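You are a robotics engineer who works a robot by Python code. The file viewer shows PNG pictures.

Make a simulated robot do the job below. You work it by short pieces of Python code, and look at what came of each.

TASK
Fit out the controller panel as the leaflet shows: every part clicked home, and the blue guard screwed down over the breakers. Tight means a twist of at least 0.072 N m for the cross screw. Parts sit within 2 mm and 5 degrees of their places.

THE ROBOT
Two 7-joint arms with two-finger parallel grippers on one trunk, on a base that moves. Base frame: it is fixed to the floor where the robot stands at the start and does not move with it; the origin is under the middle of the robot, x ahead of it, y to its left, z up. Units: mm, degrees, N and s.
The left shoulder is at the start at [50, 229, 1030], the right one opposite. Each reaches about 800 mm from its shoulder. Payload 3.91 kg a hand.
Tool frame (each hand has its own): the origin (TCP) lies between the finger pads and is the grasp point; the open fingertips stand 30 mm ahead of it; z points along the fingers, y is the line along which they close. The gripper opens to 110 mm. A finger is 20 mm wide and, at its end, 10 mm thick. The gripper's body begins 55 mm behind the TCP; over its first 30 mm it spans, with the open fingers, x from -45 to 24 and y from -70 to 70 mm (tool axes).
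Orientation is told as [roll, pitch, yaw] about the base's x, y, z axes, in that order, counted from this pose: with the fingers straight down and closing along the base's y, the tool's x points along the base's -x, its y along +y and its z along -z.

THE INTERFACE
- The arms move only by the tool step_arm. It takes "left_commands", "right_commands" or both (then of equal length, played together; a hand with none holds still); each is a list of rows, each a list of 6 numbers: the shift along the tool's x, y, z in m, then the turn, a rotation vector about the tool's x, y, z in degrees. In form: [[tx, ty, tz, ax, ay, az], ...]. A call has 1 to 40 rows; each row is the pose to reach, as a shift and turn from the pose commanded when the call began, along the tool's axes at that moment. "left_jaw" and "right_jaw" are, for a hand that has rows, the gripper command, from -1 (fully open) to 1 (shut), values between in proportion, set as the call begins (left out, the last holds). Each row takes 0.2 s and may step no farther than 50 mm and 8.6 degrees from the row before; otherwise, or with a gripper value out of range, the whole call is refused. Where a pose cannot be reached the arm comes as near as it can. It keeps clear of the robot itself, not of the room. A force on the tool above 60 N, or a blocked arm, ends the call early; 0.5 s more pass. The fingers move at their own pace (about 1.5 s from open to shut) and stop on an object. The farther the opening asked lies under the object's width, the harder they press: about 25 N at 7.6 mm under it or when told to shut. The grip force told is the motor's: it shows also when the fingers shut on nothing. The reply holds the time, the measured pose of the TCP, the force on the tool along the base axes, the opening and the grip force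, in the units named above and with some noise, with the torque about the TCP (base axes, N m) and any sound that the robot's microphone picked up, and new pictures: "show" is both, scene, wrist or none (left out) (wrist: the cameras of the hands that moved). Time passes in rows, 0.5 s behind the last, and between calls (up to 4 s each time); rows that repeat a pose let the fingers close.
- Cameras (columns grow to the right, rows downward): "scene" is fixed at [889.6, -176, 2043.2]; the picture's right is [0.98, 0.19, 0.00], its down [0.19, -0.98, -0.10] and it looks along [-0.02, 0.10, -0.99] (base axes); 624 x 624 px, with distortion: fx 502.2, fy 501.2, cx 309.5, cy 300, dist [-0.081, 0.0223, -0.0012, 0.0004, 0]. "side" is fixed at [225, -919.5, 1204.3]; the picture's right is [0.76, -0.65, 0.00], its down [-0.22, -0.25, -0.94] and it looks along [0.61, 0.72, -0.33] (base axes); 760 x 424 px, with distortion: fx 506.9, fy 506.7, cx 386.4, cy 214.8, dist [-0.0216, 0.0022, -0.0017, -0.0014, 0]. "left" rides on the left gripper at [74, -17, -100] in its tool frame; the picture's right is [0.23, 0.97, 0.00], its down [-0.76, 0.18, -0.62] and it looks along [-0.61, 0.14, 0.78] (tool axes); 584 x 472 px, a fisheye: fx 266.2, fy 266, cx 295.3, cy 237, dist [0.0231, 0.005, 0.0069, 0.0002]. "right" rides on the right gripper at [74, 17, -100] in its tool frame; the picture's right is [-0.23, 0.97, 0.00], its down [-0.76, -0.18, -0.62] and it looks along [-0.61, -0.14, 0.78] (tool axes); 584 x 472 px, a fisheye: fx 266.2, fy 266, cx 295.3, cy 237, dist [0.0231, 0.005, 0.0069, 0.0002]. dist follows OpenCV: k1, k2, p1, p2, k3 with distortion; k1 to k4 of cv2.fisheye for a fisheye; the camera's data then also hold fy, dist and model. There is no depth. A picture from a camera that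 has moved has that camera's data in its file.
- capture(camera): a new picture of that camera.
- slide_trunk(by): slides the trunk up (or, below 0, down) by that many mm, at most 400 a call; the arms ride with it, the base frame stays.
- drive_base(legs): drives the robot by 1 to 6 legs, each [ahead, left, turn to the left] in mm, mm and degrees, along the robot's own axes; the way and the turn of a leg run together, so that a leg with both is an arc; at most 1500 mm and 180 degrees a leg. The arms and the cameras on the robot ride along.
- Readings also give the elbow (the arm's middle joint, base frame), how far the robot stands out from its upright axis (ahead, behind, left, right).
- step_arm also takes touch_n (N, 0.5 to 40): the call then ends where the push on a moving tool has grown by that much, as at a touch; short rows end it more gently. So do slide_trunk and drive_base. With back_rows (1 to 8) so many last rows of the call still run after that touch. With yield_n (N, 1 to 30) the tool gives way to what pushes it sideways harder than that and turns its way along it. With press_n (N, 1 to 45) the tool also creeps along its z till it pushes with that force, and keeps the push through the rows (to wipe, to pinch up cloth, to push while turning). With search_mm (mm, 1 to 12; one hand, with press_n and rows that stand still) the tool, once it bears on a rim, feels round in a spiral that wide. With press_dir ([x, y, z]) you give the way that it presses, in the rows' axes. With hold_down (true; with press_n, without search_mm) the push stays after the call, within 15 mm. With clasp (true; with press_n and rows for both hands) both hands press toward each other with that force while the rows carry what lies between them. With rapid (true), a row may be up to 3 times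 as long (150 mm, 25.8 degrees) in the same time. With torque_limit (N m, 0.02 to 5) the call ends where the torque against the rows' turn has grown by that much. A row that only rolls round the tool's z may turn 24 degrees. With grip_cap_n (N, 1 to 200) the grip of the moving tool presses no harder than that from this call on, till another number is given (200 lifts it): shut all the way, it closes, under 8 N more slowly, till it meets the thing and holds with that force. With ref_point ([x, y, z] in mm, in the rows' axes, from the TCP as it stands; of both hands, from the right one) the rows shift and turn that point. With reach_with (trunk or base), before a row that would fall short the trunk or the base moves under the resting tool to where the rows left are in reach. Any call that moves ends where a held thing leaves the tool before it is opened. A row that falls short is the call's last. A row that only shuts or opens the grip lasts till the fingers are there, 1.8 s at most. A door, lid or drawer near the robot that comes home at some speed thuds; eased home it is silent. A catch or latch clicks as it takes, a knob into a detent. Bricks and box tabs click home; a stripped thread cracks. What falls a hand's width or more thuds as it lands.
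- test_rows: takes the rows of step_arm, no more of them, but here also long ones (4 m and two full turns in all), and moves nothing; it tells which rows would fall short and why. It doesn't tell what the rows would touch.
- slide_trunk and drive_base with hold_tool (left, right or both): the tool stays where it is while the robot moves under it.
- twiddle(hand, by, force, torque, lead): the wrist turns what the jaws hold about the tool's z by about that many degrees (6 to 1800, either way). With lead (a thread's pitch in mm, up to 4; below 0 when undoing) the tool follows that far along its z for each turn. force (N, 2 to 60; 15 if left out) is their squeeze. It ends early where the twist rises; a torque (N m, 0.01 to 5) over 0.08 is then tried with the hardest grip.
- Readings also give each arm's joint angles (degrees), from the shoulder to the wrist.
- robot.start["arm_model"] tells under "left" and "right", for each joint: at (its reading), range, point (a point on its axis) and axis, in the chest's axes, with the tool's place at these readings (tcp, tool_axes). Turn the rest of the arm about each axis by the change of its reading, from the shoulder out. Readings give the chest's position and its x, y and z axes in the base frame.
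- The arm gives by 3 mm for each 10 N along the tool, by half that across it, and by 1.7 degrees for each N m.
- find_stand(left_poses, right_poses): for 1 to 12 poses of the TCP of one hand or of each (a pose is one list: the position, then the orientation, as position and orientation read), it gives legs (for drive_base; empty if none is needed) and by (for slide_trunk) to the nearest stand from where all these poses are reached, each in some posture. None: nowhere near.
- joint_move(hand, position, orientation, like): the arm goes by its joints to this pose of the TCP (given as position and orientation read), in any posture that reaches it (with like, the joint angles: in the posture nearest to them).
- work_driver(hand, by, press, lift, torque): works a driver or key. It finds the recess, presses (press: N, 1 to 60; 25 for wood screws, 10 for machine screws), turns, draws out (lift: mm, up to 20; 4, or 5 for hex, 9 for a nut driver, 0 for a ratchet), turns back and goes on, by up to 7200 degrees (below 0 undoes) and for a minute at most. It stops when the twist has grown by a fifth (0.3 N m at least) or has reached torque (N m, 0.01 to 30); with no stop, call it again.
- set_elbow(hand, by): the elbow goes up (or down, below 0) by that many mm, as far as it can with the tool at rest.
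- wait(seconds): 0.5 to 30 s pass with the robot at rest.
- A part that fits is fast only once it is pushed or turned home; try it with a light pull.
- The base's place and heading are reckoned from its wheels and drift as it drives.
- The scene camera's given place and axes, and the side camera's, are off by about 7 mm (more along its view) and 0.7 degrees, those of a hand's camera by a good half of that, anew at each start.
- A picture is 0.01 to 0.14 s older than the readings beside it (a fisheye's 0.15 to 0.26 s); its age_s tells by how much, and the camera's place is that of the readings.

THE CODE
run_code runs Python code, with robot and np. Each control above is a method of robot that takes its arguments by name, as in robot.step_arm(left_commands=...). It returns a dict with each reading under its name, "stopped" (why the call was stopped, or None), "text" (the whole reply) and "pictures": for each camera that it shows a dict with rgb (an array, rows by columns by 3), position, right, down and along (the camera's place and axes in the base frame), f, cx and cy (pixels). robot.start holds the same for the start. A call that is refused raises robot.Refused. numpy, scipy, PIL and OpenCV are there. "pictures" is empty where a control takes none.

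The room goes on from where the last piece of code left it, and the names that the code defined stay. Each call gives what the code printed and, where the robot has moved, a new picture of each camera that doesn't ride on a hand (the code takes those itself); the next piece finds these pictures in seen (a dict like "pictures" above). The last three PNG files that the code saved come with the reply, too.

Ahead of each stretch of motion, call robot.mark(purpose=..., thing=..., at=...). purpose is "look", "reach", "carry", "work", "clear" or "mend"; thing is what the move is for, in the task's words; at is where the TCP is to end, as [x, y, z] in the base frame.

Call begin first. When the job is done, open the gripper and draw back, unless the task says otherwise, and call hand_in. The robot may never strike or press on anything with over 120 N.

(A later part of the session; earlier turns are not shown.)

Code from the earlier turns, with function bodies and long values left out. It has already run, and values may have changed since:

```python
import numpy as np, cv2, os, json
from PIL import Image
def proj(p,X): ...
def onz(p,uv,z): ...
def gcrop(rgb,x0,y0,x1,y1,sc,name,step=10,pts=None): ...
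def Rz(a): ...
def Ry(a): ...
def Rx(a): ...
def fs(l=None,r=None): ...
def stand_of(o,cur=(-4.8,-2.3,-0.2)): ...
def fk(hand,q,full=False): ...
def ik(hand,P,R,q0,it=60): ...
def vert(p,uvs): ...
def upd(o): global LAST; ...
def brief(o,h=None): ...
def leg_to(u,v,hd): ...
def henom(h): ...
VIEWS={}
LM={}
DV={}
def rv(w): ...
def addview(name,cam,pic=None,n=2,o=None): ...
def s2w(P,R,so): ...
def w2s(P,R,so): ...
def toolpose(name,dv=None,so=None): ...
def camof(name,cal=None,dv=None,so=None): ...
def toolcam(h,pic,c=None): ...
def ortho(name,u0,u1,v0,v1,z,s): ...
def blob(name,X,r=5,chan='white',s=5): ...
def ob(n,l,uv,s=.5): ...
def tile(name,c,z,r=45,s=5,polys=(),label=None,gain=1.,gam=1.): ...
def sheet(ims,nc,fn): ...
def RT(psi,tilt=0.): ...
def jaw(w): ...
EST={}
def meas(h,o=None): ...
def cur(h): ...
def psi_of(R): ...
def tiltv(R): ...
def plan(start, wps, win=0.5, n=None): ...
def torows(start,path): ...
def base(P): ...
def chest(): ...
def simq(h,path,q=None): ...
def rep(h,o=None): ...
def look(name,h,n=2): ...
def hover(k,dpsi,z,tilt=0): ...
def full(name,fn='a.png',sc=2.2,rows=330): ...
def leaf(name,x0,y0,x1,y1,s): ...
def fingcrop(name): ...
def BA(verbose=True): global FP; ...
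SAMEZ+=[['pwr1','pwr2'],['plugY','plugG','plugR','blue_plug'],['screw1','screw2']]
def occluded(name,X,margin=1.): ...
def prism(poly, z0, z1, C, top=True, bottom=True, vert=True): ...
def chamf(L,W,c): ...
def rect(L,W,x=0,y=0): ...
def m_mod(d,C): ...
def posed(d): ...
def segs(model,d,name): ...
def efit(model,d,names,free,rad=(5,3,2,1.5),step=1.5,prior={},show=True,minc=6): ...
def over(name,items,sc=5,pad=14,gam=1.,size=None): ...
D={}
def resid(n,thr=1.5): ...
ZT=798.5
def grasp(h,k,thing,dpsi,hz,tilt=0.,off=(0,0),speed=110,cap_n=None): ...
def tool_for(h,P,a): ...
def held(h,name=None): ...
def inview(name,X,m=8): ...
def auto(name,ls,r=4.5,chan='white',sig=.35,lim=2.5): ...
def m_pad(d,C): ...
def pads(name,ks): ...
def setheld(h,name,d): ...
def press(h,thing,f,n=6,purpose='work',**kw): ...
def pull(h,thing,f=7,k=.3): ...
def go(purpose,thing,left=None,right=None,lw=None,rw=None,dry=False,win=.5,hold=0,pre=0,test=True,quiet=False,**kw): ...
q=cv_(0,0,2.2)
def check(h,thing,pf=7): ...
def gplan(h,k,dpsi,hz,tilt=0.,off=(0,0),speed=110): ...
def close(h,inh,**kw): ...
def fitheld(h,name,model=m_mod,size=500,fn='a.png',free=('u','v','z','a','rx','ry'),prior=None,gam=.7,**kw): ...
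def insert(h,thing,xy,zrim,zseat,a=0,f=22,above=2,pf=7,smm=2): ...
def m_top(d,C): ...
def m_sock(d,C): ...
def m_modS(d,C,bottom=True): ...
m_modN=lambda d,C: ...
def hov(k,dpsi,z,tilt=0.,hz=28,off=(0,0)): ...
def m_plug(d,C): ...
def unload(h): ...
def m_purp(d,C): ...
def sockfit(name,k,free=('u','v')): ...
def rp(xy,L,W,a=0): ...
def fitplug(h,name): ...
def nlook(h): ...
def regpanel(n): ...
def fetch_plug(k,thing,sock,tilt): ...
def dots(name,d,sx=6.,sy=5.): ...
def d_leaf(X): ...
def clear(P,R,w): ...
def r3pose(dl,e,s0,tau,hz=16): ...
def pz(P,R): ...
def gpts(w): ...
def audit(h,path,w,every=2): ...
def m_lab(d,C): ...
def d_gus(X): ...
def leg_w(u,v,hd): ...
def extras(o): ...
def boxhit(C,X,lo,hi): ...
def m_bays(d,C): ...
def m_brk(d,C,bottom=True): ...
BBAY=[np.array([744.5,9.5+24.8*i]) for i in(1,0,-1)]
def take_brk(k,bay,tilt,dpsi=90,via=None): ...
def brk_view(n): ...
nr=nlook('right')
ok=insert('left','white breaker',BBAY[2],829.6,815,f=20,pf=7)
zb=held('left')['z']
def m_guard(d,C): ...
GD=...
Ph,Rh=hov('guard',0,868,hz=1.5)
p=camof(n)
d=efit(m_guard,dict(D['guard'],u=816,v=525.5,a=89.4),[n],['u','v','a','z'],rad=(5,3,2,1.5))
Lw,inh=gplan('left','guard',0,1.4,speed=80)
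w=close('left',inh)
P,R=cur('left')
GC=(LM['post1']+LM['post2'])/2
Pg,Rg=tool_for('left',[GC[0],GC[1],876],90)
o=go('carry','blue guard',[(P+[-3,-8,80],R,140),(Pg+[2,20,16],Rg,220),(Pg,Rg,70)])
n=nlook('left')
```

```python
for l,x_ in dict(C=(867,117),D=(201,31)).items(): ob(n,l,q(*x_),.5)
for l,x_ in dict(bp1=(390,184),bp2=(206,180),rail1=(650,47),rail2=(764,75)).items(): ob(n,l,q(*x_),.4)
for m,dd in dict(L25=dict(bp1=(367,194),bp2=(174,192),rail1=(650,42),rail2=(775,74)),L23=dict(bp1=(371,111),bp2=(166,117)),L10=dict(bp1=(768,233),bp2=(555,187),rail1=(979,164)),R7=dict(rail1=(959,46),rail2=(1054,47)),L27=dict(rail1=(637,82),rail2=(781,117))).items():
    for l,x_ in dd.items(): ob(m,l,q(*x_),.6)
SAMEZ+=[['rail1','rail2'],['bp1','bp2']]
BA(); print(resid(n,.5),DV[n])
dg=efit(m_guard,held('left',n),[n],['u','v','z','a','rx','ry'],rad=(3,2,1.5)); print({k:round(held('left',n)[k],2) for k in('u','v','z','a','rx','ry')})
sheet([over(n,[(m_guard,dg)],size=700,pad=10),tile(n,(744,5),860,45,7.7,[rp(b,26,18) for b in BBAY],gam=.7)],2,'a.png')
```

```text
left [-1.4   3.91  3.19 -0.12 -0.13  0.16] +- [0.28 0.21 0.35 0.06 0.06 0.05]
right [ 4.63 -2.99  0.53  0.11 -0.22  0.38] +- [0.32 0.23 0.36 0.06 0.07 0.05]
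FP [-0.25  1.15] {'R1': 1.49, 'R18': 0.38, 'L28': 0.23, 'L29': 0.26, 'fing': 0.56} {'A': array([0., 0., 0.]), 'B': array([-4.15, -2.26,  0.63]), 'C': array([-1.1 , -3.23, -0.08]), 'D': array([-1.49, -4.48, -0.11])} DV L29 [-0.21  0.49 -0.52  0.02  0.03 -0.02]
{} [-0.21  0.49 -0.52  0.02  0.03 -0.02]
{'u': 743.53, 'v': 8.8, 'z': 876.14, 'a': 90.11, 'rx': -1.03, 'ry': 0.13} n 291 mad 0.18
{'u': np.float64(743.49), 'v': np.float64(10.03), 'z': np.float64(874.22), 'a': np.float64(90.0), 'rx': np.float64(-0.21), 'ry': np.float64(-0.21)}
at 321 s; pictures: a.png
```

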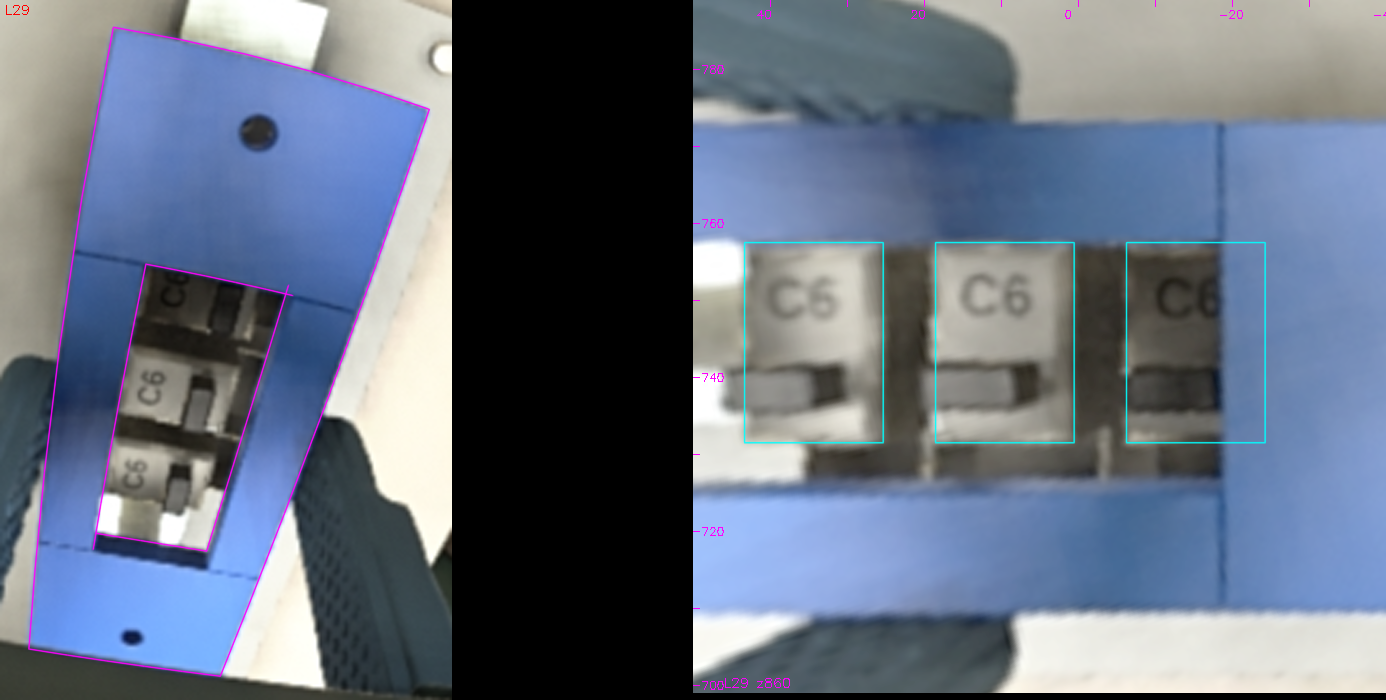

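```python
dg=efit(m_guard,dict(dg,rx=-.4),[n],['u','v','z','a','ry'],rad=(2,1.5)); dg['rx']=-.3; setheld('left',n,dg)
GC=(LM['post1']+LM['post2'])/2; dd=LM['post1']-LM['post2']; GA=np.degrees(np.arctan2(dd[1],dd[0])); print(GC,GA)
Pg,Rg=tool_for('left',[GC[0],GC[1],868],GA)
o=go('carry','blue guard',[(Pg,Rg,25),(Pg-[0,0,20],Rg,22)],win=.1,test=False,touch_n=4)
print(held('left')['z'])
n=nlook('left'); full(n,'b.png')
for l,x_ in dict(C=0,D=0).items(): auto(n,[l],5,'white',.6,lim=3)
dg2=efit(m_guard,held('left',n),[n],['u','v','z','a','ry'],rad=(3,2,1.5))
sheet([tile(n,(744,-30),850.4,35,10,[rp(LM['post2'],4,4)],gam=.8)],1,'a.png')
```

```text
{'u': 743.52, 'v': 8.81, 'z': 876.03, 'a': 90.11, 'ry': 0.12} n 290 mad 0.18
in hand [ 1.21 -0.04 29.59] was [ 0.   0.  31.4]
[744.41   9.47 850.47] 90.07064456435059
t323.0 left P [743.9    9.45 881.9 ] psi 89.9 z [-0.3  0. ] dCMD [-0.52 -1.06  4.3 ] F [-0.65 -0.28  0.2 ] M [ 0.01 -0.02  0.01] w 53.1 g 24.9 q [94, 2, -96, 100, -87, 83, 20]
  >> {'stopped': "stopped in row 7 (left hand): the force on the tool changed by as much as was asked; the commanded pose now lies on the row's line, as far along as the tool got"}
852.3062710905473
L30 dis [-0.9  -1.13 -0.99 -0.02 -0.08  0.23]
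{'u': 744.36, 'v': 8.65, 'z': 853.05, 'a': 90.09, 'ry': 0.03} n 247 mad 0.13
at 323 s; pictures: scene, side, b.png, a.png
```

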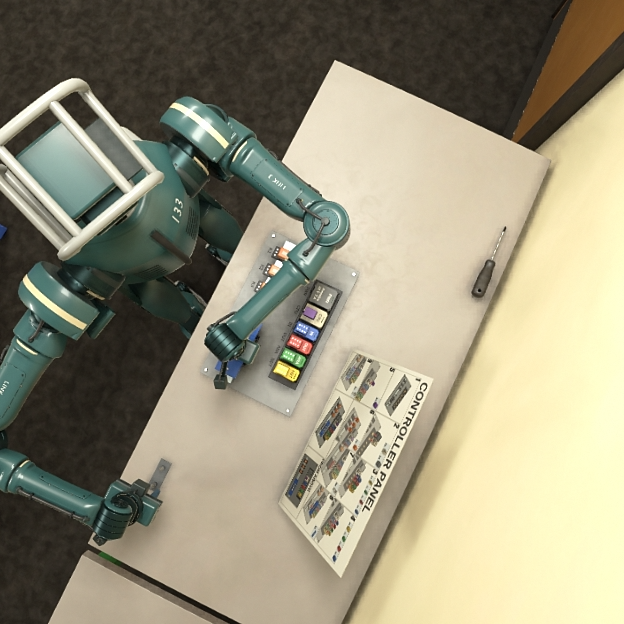

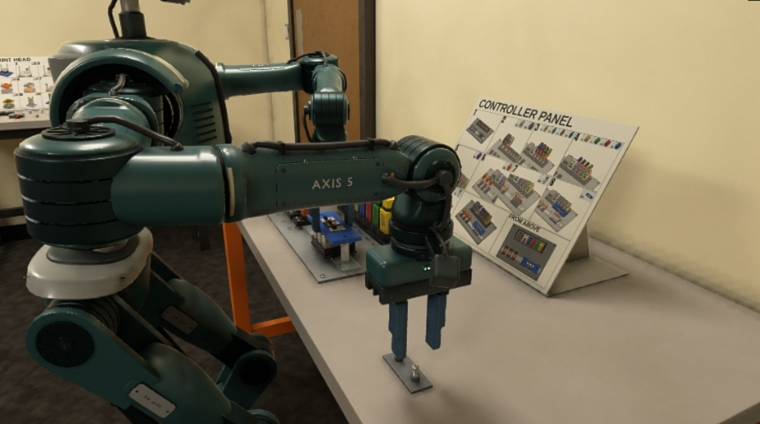

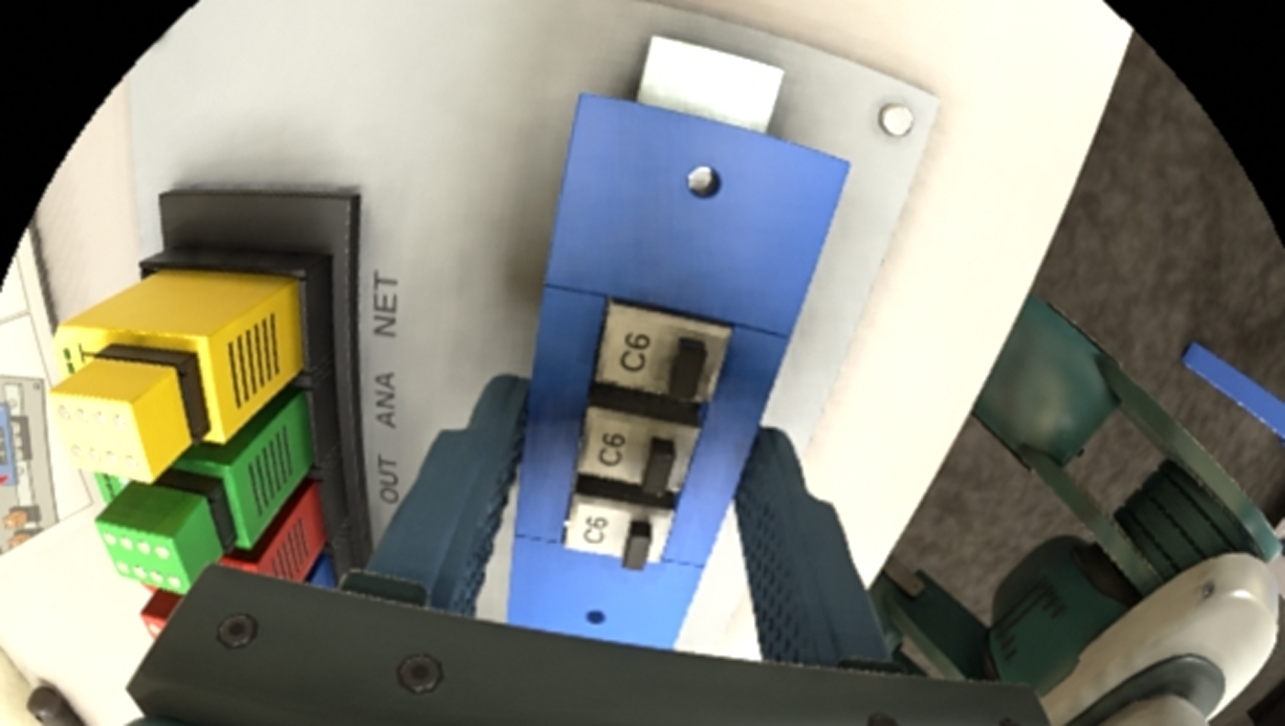

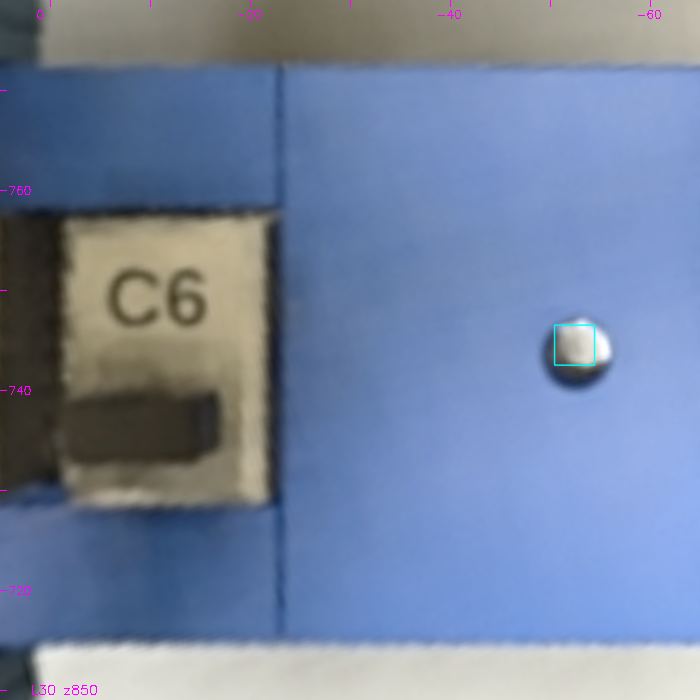

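```python
print(rep('left')); print(rep('right'))
n=nlook('left'); print(n); full(n,'a.png')
n2=nlook('right'); print(n2); full(n2,'b.png')
```

```text
t323.0 left P [743.9    9.45 881.9 ] psi 89.9 z [-0.3  0. ] dCMD [-0.52 -1.06  4.3 ] F [-0.65 -0.28  0.2 ] M [ 0.01 -0.02  0.01] w 53.1 g 24.9 q [94, 2, -96, 100, -87, 83, 20]
None
t323.0 right P [ 704.18 -389.05  877.4 ] psi 89.6 z [-0.2  0.4] dCMD [ -1.38 -45.71  -0.6 ] F [ 0.19  0.05 -0.2 ] M [-0.01  0.02  0.02] w 34.1 g 0.0 q [84, 86, -88, 101, 89, -87, -87]
None
L31 dis [-0.9  -1.13 -0.99 -0.02 -0.08  0.23]
L31
R19 dis [ 0.29  0.28  0.58 -0.08 -0.05 -0.06]
R19
at 323 s; pictures: a.png, b.png
```

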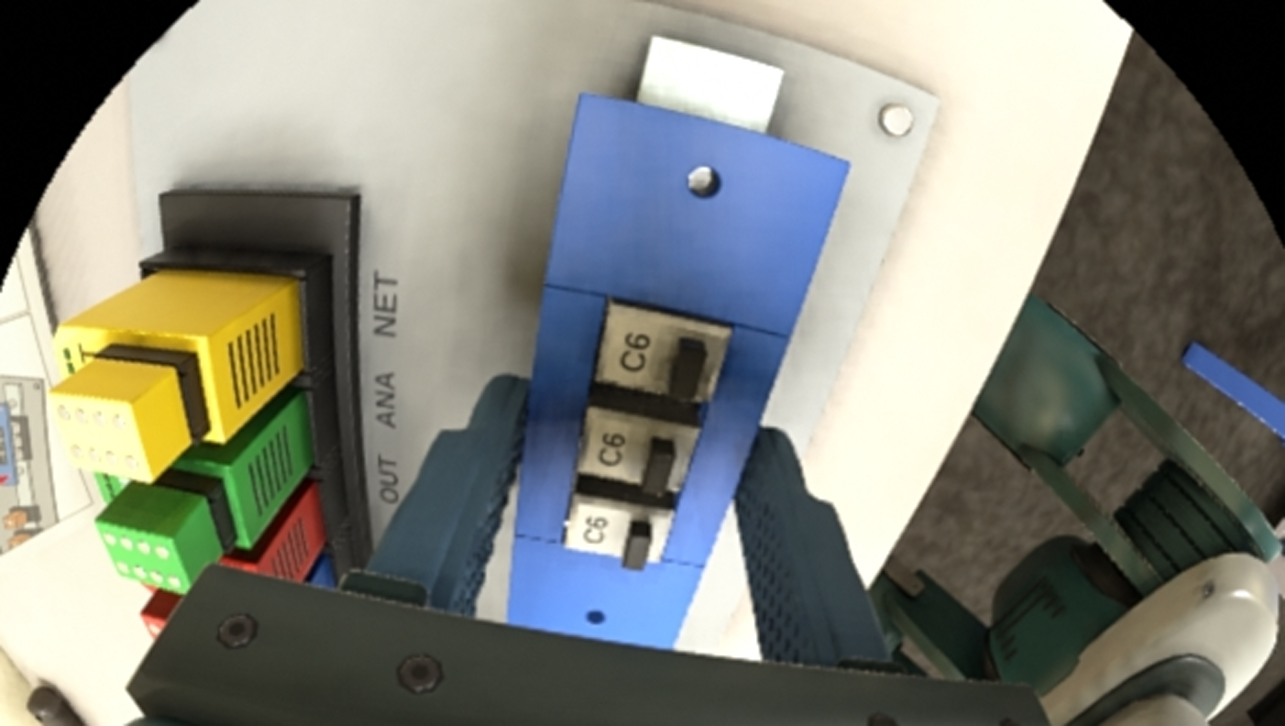

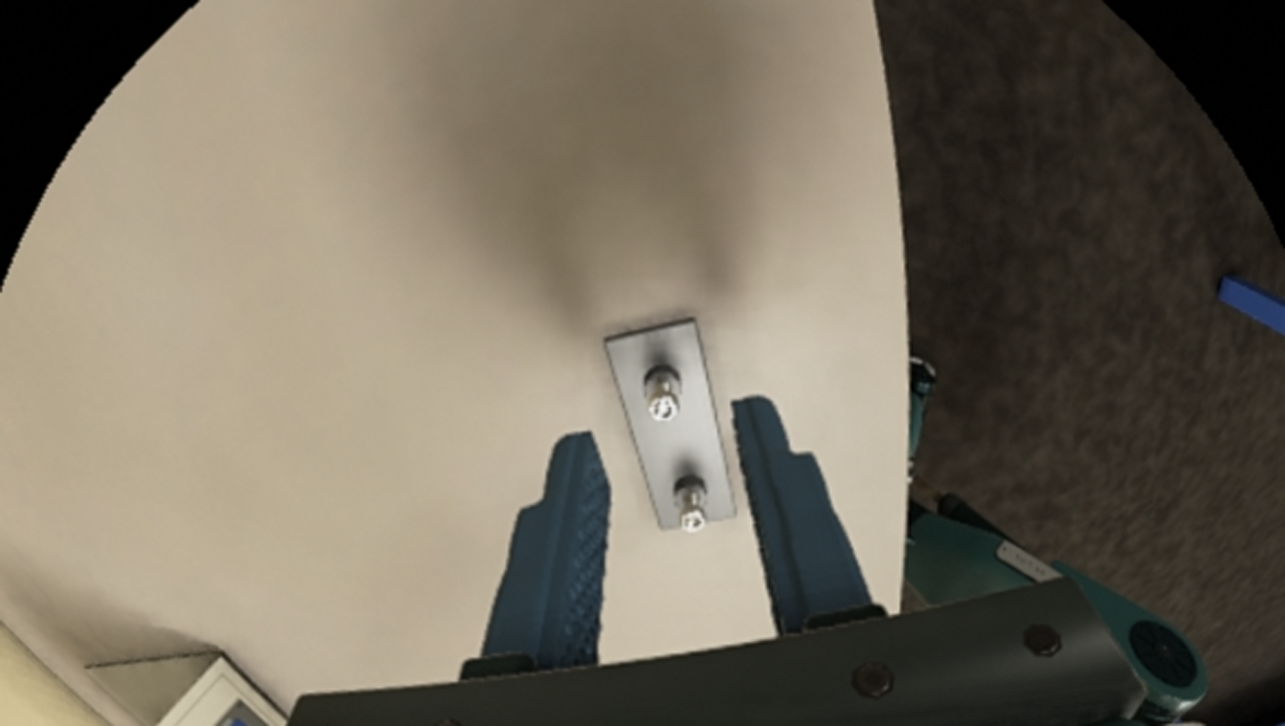

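```python
print(list(VIEWS))
# leaflet plane
def leaf(name,v0,v1,s0,s1,sc=3):
    p=camof(name); A=np.array([994,0,800.]); B=np.array([1142,0,1062.]); e=(B-A)/np.linalg.norm(B-A)
    vs=np.arange(v1,v0,-1/sc); ss=np.arange(s1,s0,-1/sc)
    X=A+ss[:,None,None]*e+vs[None,:,None]*np.array([0,1,0.])
    uv=proj(p,X.reshape(-1,3)).reshape(len(ss),len(vs),2).astype(np.float32)
    return cv2.remap(p['rgb'],uv[...,0],uv[...,1],cv2.INTER_CUBIC)
sc_=[]
for n in VIEWS:
    p=camof(n); c=np.array([1040,-200,880.]); uv=proj(p,[c,c+[0,10,0],c+[4.9,0,8.7]]); 
    H,W=p['rgb'].shape[:2]
    if 0<uv[0,0]<W and 0<uv[0,1]<H: sc_.append((round(abs(np.cross(uv[1]-uv[0],uv[2]-uv[0]))**.5,1),n))
print(sorted(sc_)[::-1][:12])
best=[n for _,n in sorted(sc_)[::-1][:4]]
sheet([leaf(n,-300,130,0,305,1.6) for n in best],2,'a.png')
```

```text
['SC0', 'SD0', 'L1', 'R1', 'L2', 'R2', 'L3', 'L4', 'L5', 'L6', 'R3', 'R4', 'L7', 'L8', 'R5', 'L9', 'L10', 'R6', 'R7', 'L11', 'L12', 'L13', 'L14', 'L15', 'L16', 'L17', 'L18', 'R8', 'R9', 'R10', 'R11', 'R12', 'R13', 'R14', 'R15', 'R16', 'L19', 'R17', 'L20', 'L21', 'L22', 'L23', 'L24', 'L25', 'L26', 'L27', 'R18', 'L28', 'L29', 'L30', 'L31', 'R19']
[(np.float64(11.8), 'R3'), (np.float64(11.8), 'R15'), (np.float64(11.8), 'R14'), (np.float64(11.7), 'R2'), (np.float64(8.9), 'R8'), (np.float64(8.5), 'R12'), (np.float64(7.6), 'R6'), (np.float64(7.6), 'R5'), (np.float64(7.6), 'R13'), (np.float64(6.8), 'R10'), (np.float64(5.8), 'R19'), (np.float64(5.8), 'R18')]
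at 323 s; pictures: a.png
```

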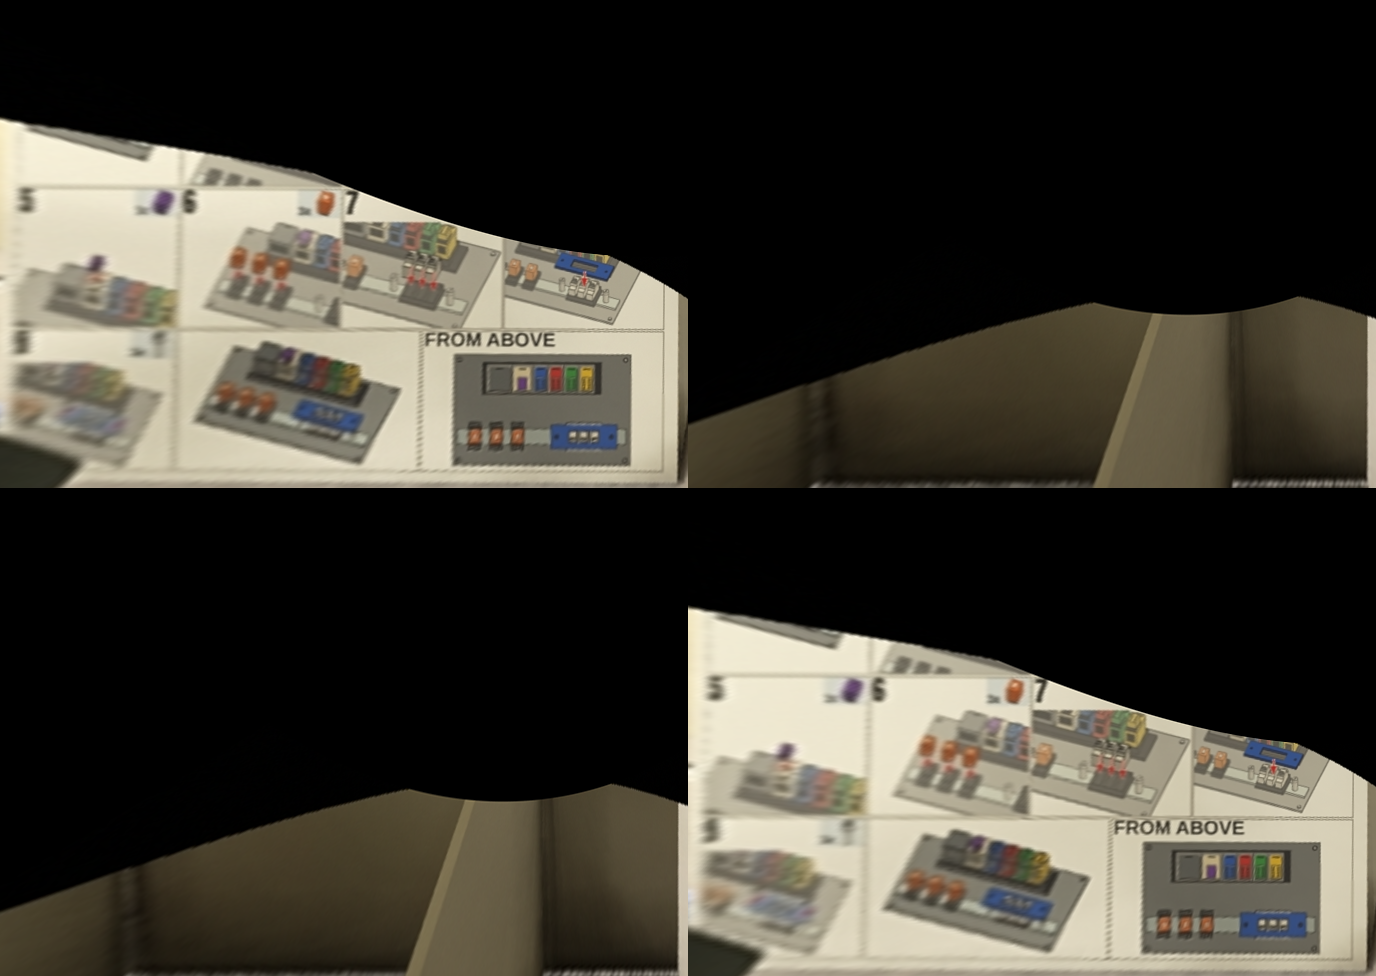

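```python
sc_=[]
for n in VIEWS:
    p=camof(n); c=np.array([1020,80,846.]); uv=proj(p,[c,c+[0,10,0],c+[4.9,0,8.7]]); 
    H,W=p['rgb'].shape[:2]
    if 0<uv[0,0]<W and 0<uv[0,1]<H and p['rgb'][int(uv[0,1]),int(uv[0,0])].sum()>150: sc_.append((round(abs(np.cross(uv[1]-uv[0],uv[2]-uv[0]))**.5,1),n))
print(sorted(sc_)[::-1][:12])
best=[n for _,n in sorted(sc_)[::-1][:6]]
sheet([leaf(n,0,135,0,110,3.4) for n in best],3,'a.png')
```

```text
[(np.float64(16.9), 'L5'), (np.float64(12.5), 'R9'), (np.float64(12.4), 'L12'), (np.float64(12.2), 'R4'), (np.float64(12.1), 'L8'), (np.float64(12.1), 'L10'), (np.float64(11.3), 'L14'), (np.float64(10.5), 'L16'), (np.float64(9.2), 'L18'), (np.float64(9.1), 'R7'), (np.float64(9.0), 'L29'), (np.float64(8.0), 'L27')]
at 323 s; pictures: a.png
```

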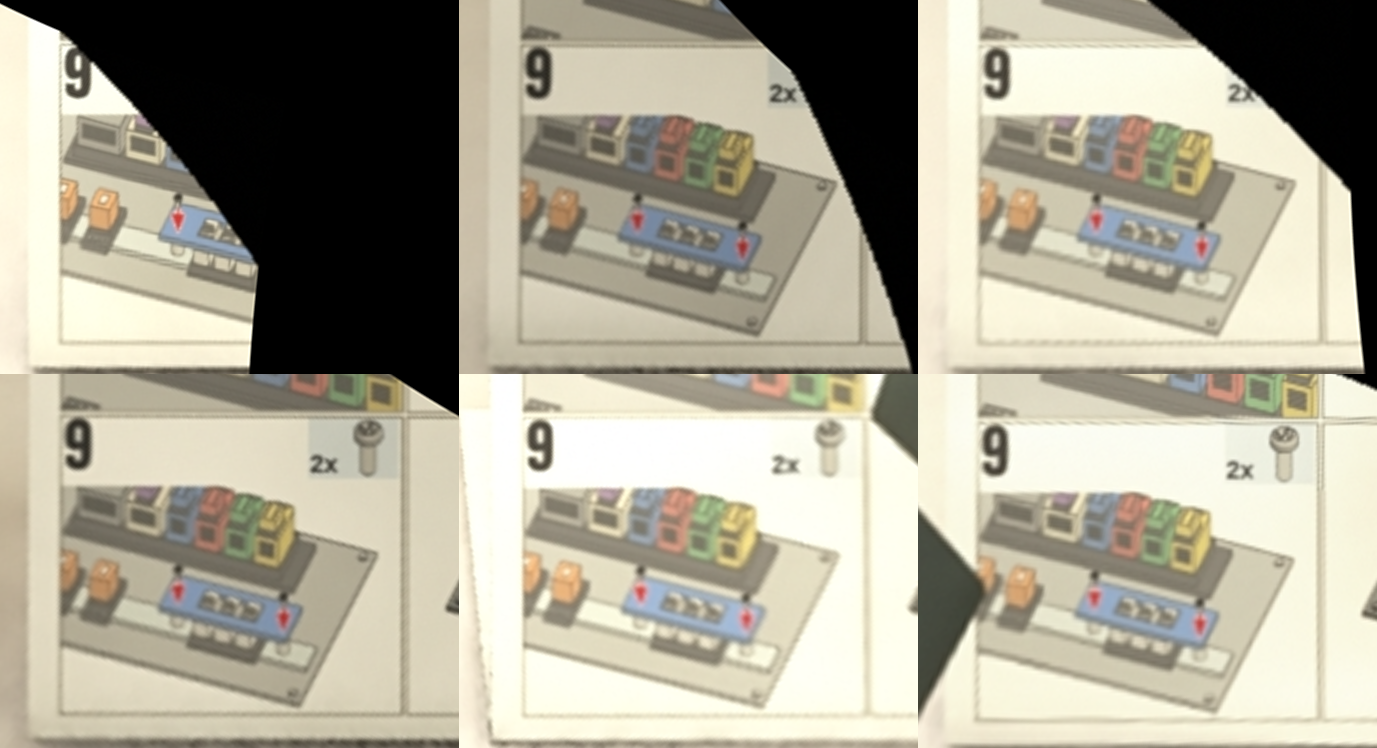

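```python
s=robot.capture(camera='scene')['pictures']['scene']; Image.fromarray(cv2.resize(s['rgb'],None,fx=2,fy=2,interpolation=cv2.INTER_CUBIC)).save('b.png')
s2=robot.capture(camera='side')['pictures']['side']; Image.fromarray(cv2.resize(s2['rgb'],None,fx=2,fy=2,interpolation=cv2.INTER_CUBIC)).save('c.png')
p=camof('L31'); 
for l in ['C','D','rail1','rail2','bp1','bp2','post1','post2']:
    print(l,LM[l].round(1),(proj(p,LM[l])[0]*2.2).round(0))
gcrop(p['rgb'],230,0,440,130,6,'a.png',pts=proj(p,[LM[l] for l in ['C','rail1','rail2','post2']]))
```

```text
C [691.4 -83.8 805.6] [892. 119.]
D [917.4 -83.1 805.6] [153.  28.]
rail1 [761.9 -85.  810.2] [650.  38.]
rail2 [727.3 -85.3 810.2] [779.  71.]
bp1 [836.2 -30.5 810. ] [359. 195.]
bp2 [911.6 -29.5 810.1] [162. 193.]
post1 [744.3  71.4 850.6] [596. 596.]
post2 [744.5 -52.5 850.4] [698. 181.]
at 323 s; pictures: b.png, c.png, a.png
```

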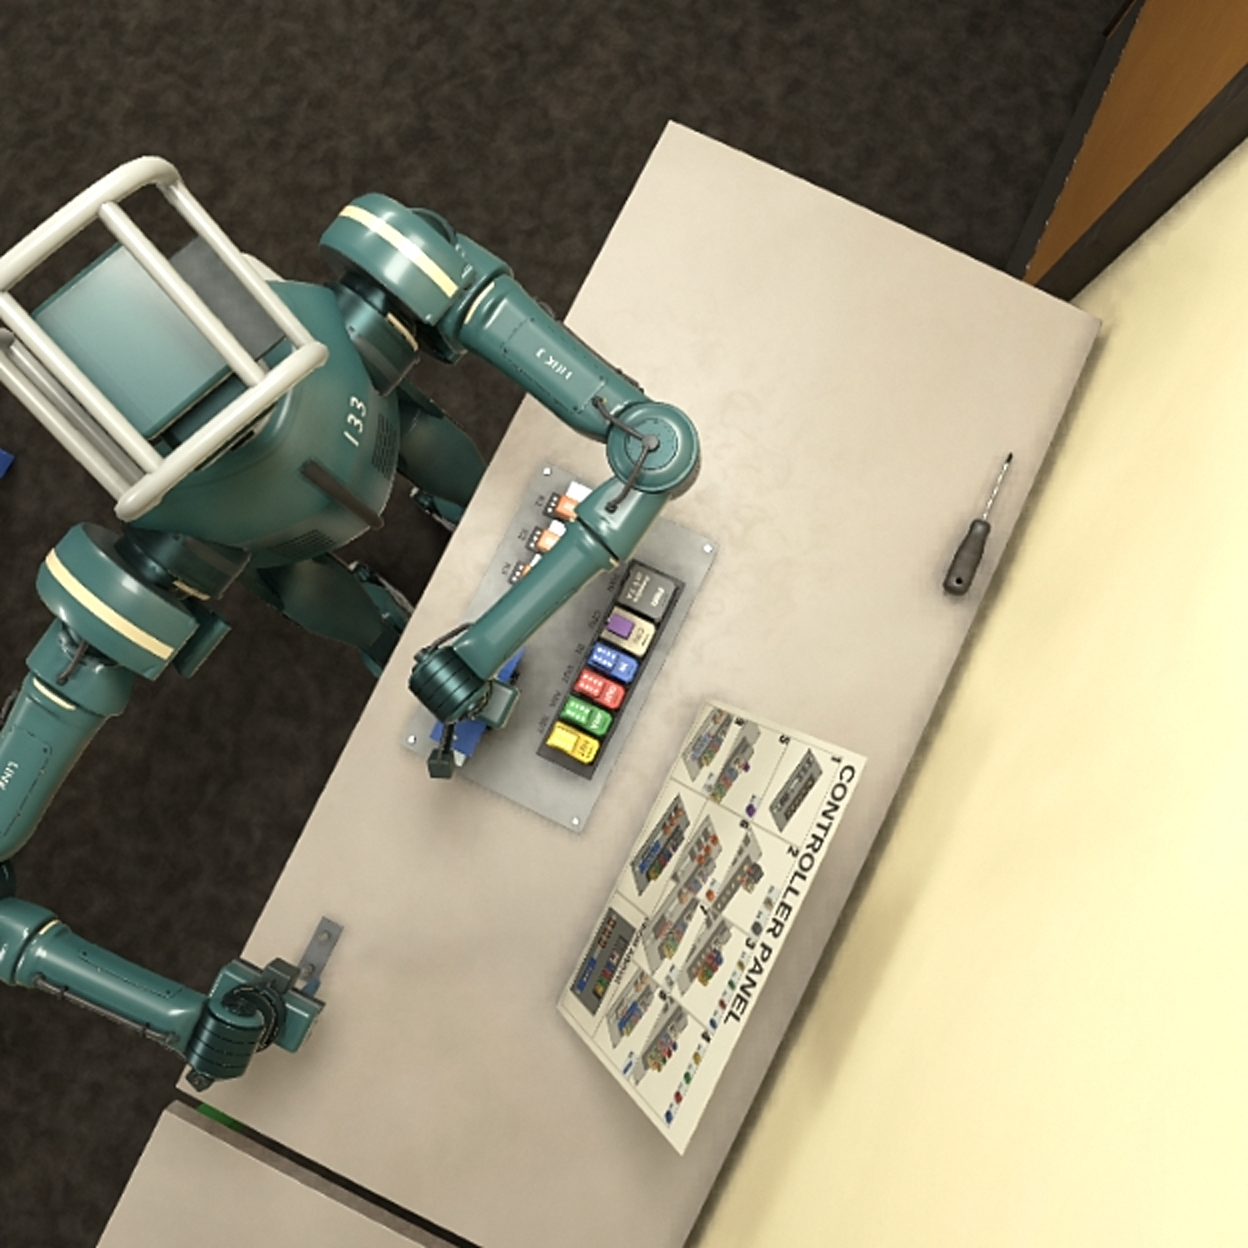

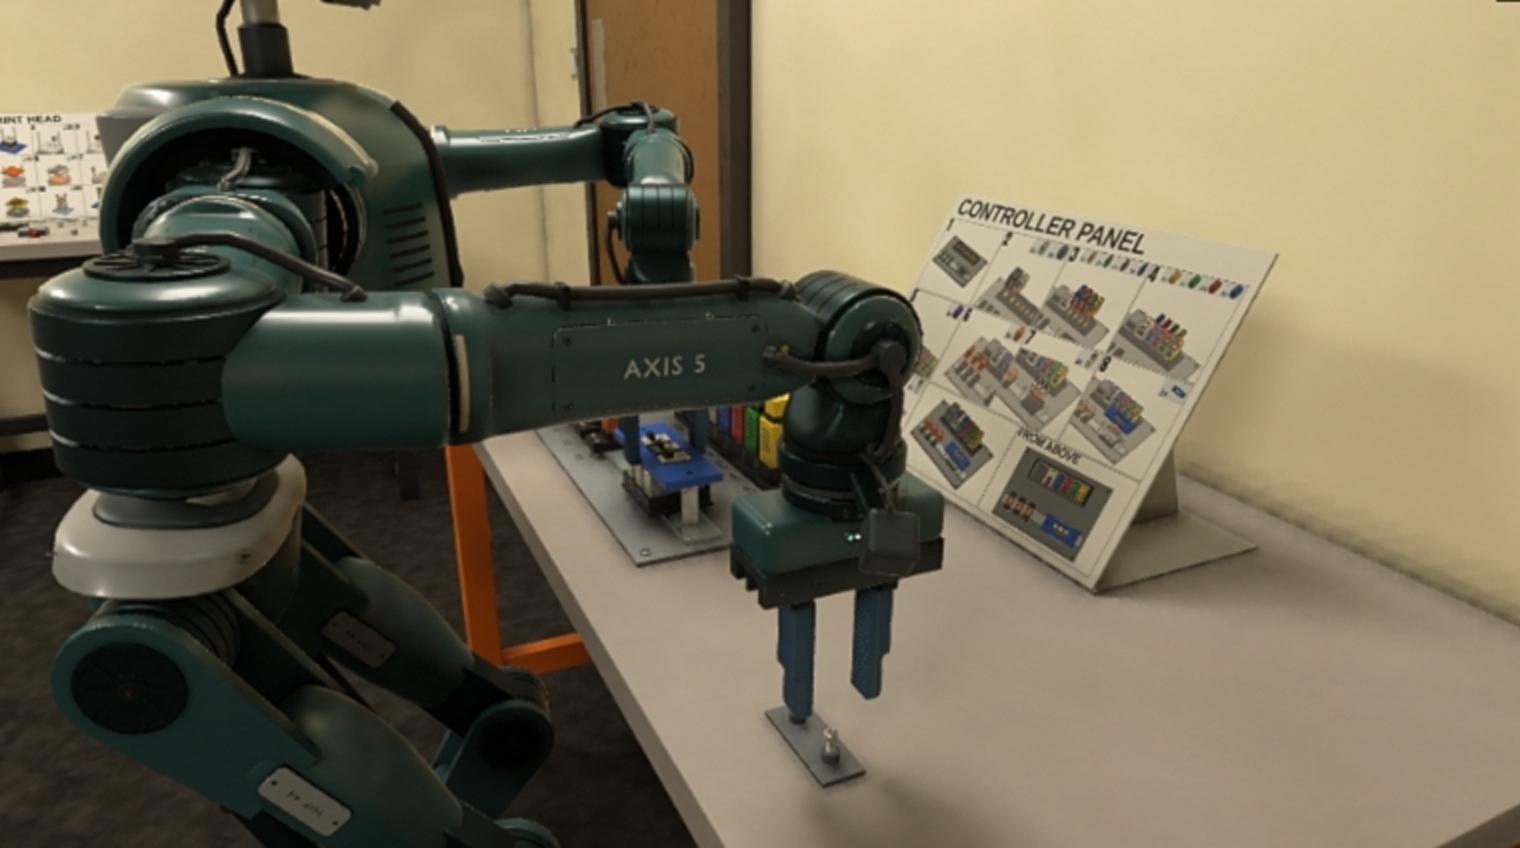

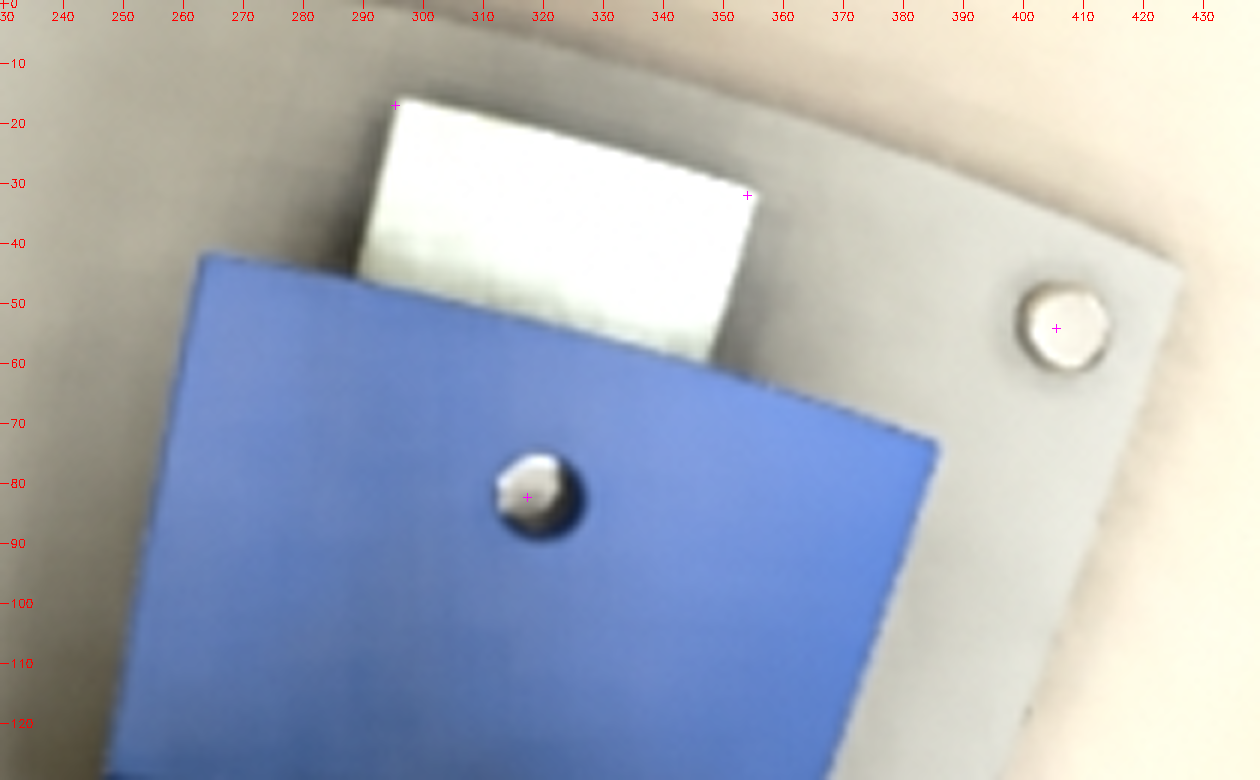

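```python
print(auto('L31',['C']))
ob('L31','rail1',(296.0,15.7),.7); ob('L31','rail2',(355.8,31.5),.7)
full_='L31'
gcrop(camof('L31')['rgb'],50,60,200,160,8,'b.png',pts=proj(camof('L31'),[LM[l] for l in ['bp1','bp2']]))
BA(False); resid('L31',0.0)
g=held('left','L31'); print({k:round(v,2) for k,v in g.items() if isinstance(v,float)})
g2=efit(m_guard,g,['L31'],['u','v','z','a'],rad=(4,2,1.5))
print(toolpose('L31')[0])
p=camof('L31')
for uv in [(319.5,82.3),(595/2.2,617/2.2)]: print(onz(p,[uv],g2['z']+6))
gcrop(p['rgb'],220,230,340,310,9,'a.png',pts=proj(p,[np.r_[LM['post1'][:2],g2['z']+6]]))
```

```text
[('C', [-1.3, -0.4])]
{'u': np.float64(745.01), 'v': np.float64(9.03), 'z': np.float64(852.31), 'a': np.float64(90.15), 'L': 149.2, 'wl': 69.2, 'ww': 27.5, 'rx': np.float64(0.18), 'ry': np.float64(0.36)}
{'u': 745.01, 'v': 8.98, 'z': 852.41, 'a': 90.18} n 246 mad 0.15
[745.12  10.25 881.9 ]
[[745.26 -53.03 858.41]]
[[744.54  72.31 858.41]]
at 323 s; pictures: b.png, a.png
```

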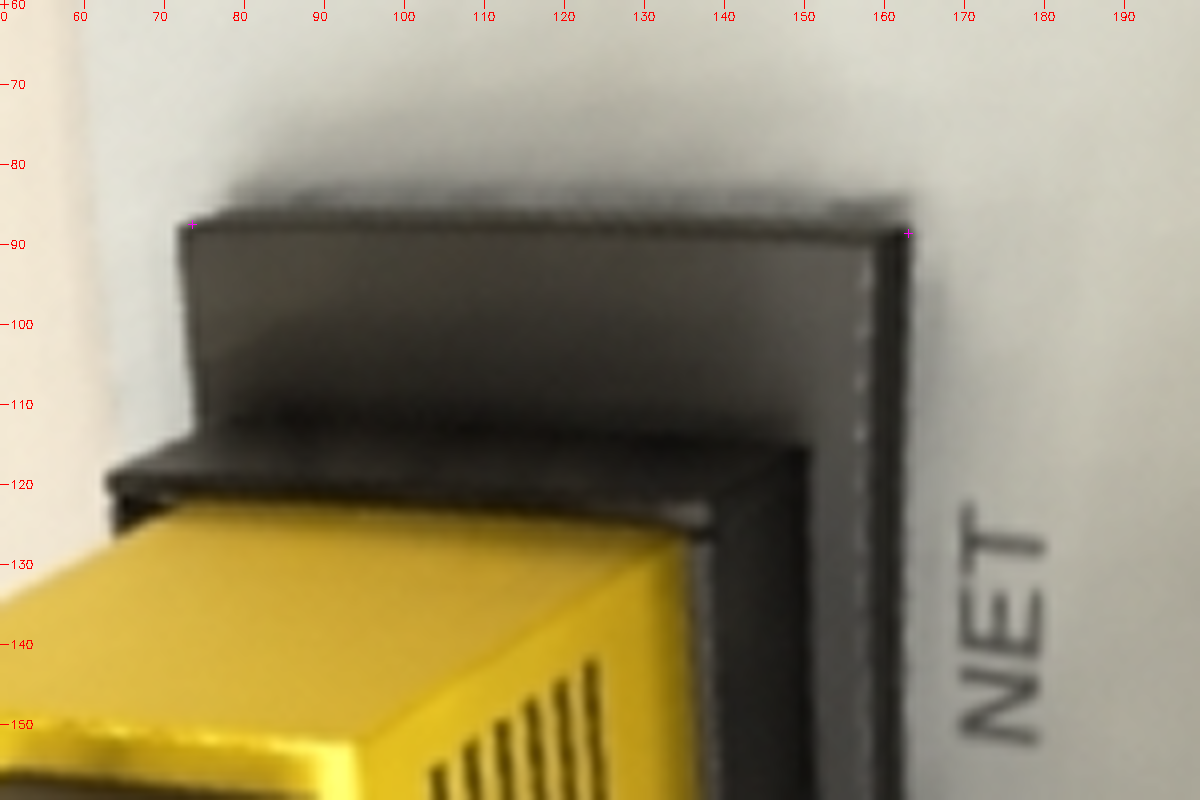

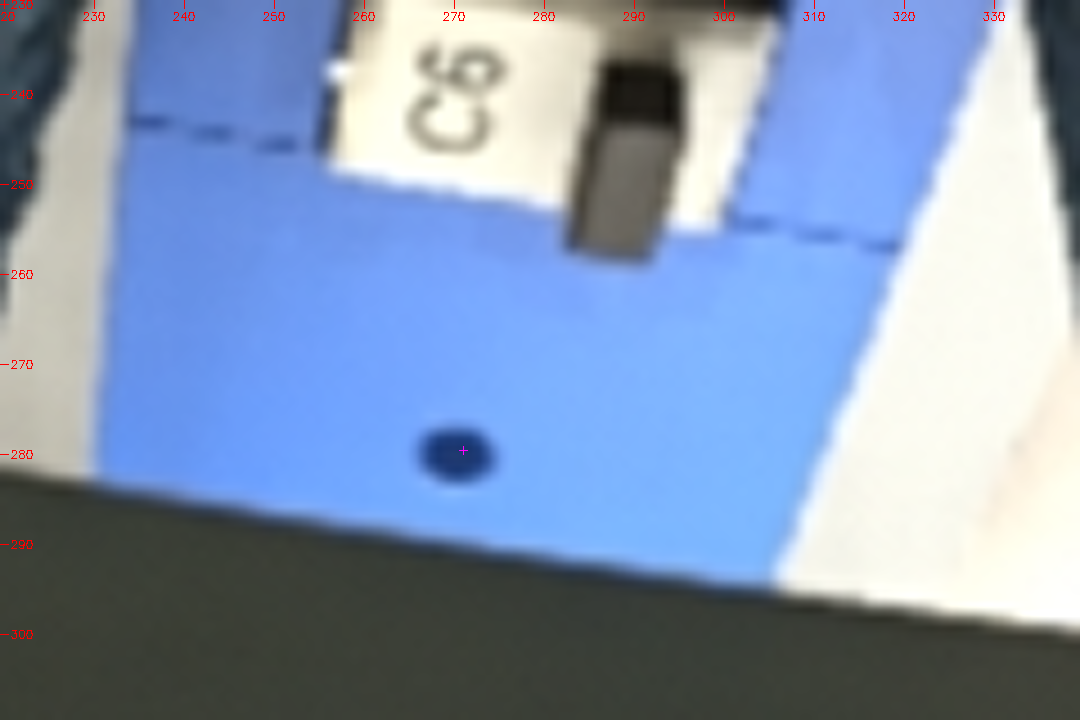

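```python
P,R=cur('left'); d=R.T@np.array([-.5,0,0])/1000
robot.mark(purpose='carry',thing='blue guard',at=base(P-[0,0,2]))
o=upd(robot.step_arm(left_commands=[[float(x) for x in np.r_[d,0,0,0]]]*3,press_n=5)); EST['left']=None; rep('left',o); extras(o)
n=nlook('left'); print(auto(n,['C'])); 
g=held('left',n); g2=efit(m_guard,g,[n],['u','v','z','a'],rad=(4,2,1.5)); print(toolpose(n)[0])
gcrop(camof(n)['rgb'],230,0,440,130,6,'a.png',pts=proj(camof(n),[LM[l] for l in ['C','rail1','rail2','post2']]))
```

```text
t323.8 left P [744.18   9.57 881.9 ] psi 89.9 z [-0.2  0. ] dCMD [-0.24 -0.94  4.3 ] F [-0.93  0.78  4.6 ] M [-0.   -0.06 -0.04] w 53.1 g 24.6 q [94, 2, -97, 100, -87, 83, 20]
L32 dis [-0.95 -1.08 -0.95 -0.02 -0.08  0.23]
[('C', [-0.9, -0.4])]
{'u': 744.66, 'v': 8.77, 'z': 852.88, 'a': 90.17} n 249 mad 0.15
[744.72  10.05 882.37]
at 324 s; pictures: scene, side, a.png
```

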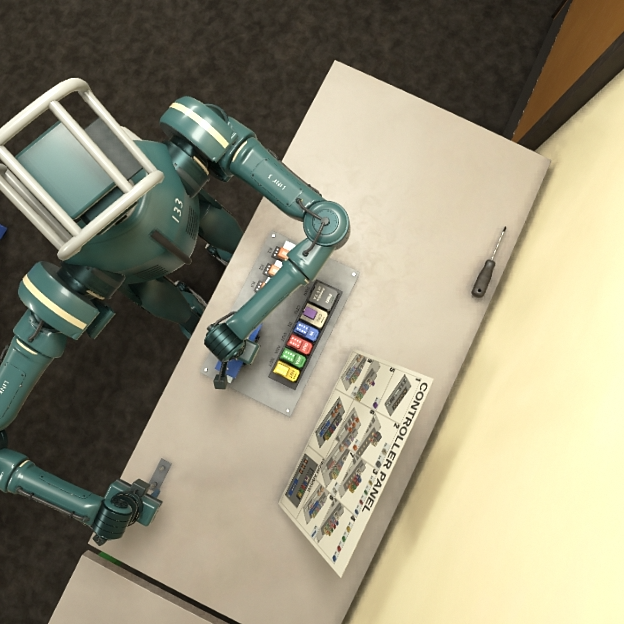

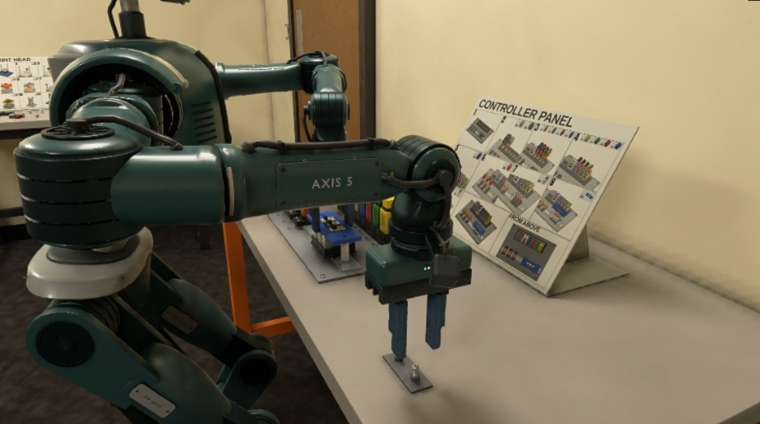

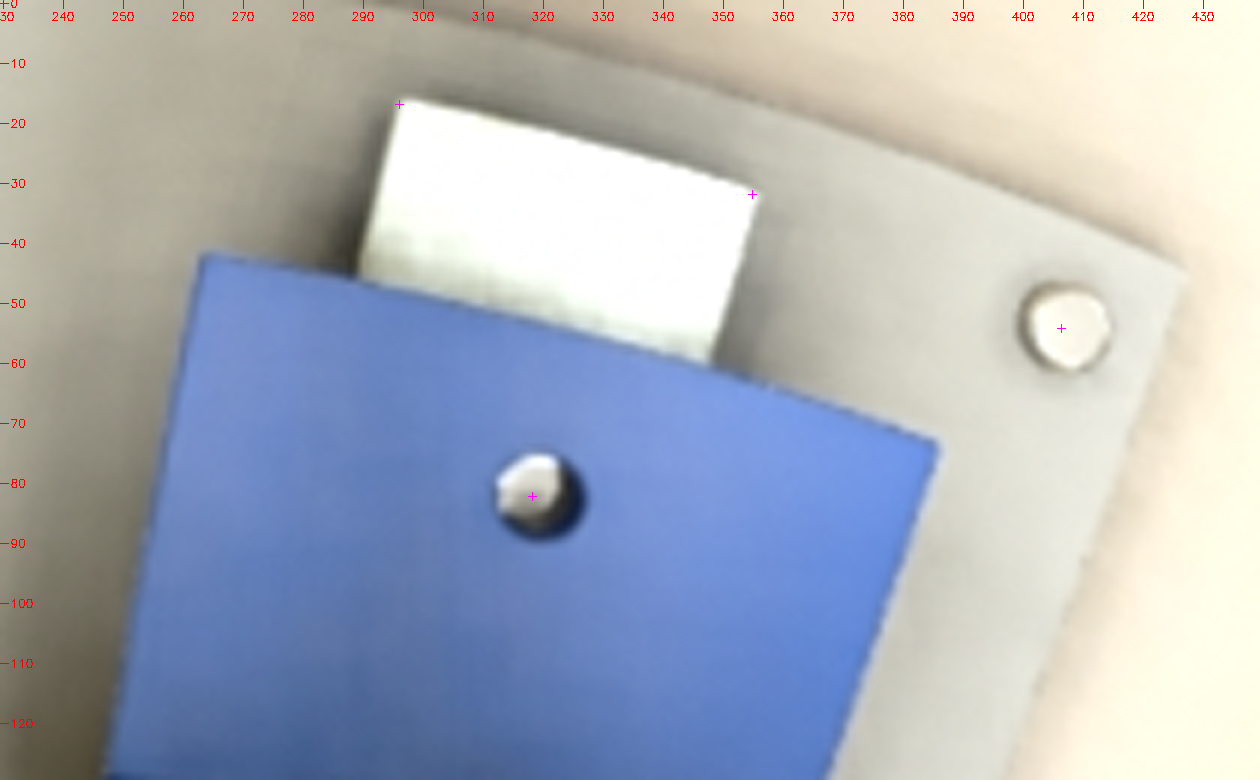

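```python
P,R=unload('left')
o=go('clear','blue guard',left=[(P+[0,0,12],R,50),(P+[0,0,55],R,130)],lw=66,pre=2)
n=nlook('left'); print(auto(n,['C','D'])); full(n,'a.png')
g3=efit(m_guard,g2,[n],['u','v','z','a'],rad=(4,2,1.5))
p=camof('R19'); gcrop(p['rgb'],260,135,350,250,8,'b.png')
```

```text
t326.5 left P [744.03  11.29 935.3 ] psi 89.9 z [-0.3  0. ] dCMD [-0.24  1.8  -0.68] F [-0.66  0.13  0.  ] M [-0.01 -0.01 -0.01] w 66.2 g 0.0 q [99, 2, -91, 100, -81, 88, 19]
L33 dis [ 2.38  0.39  1.53 -0.   -0.25  0.32]
[('C', [-1.1, -0.3]), ('D', [0.6, 0.4])]
{'u': 744.22, 'v': 8.88, 'z': 853.14, 'a': 90.09} n 245 mad 0.29
at 327 s; pictures: scene, side, a.png, b.png
```

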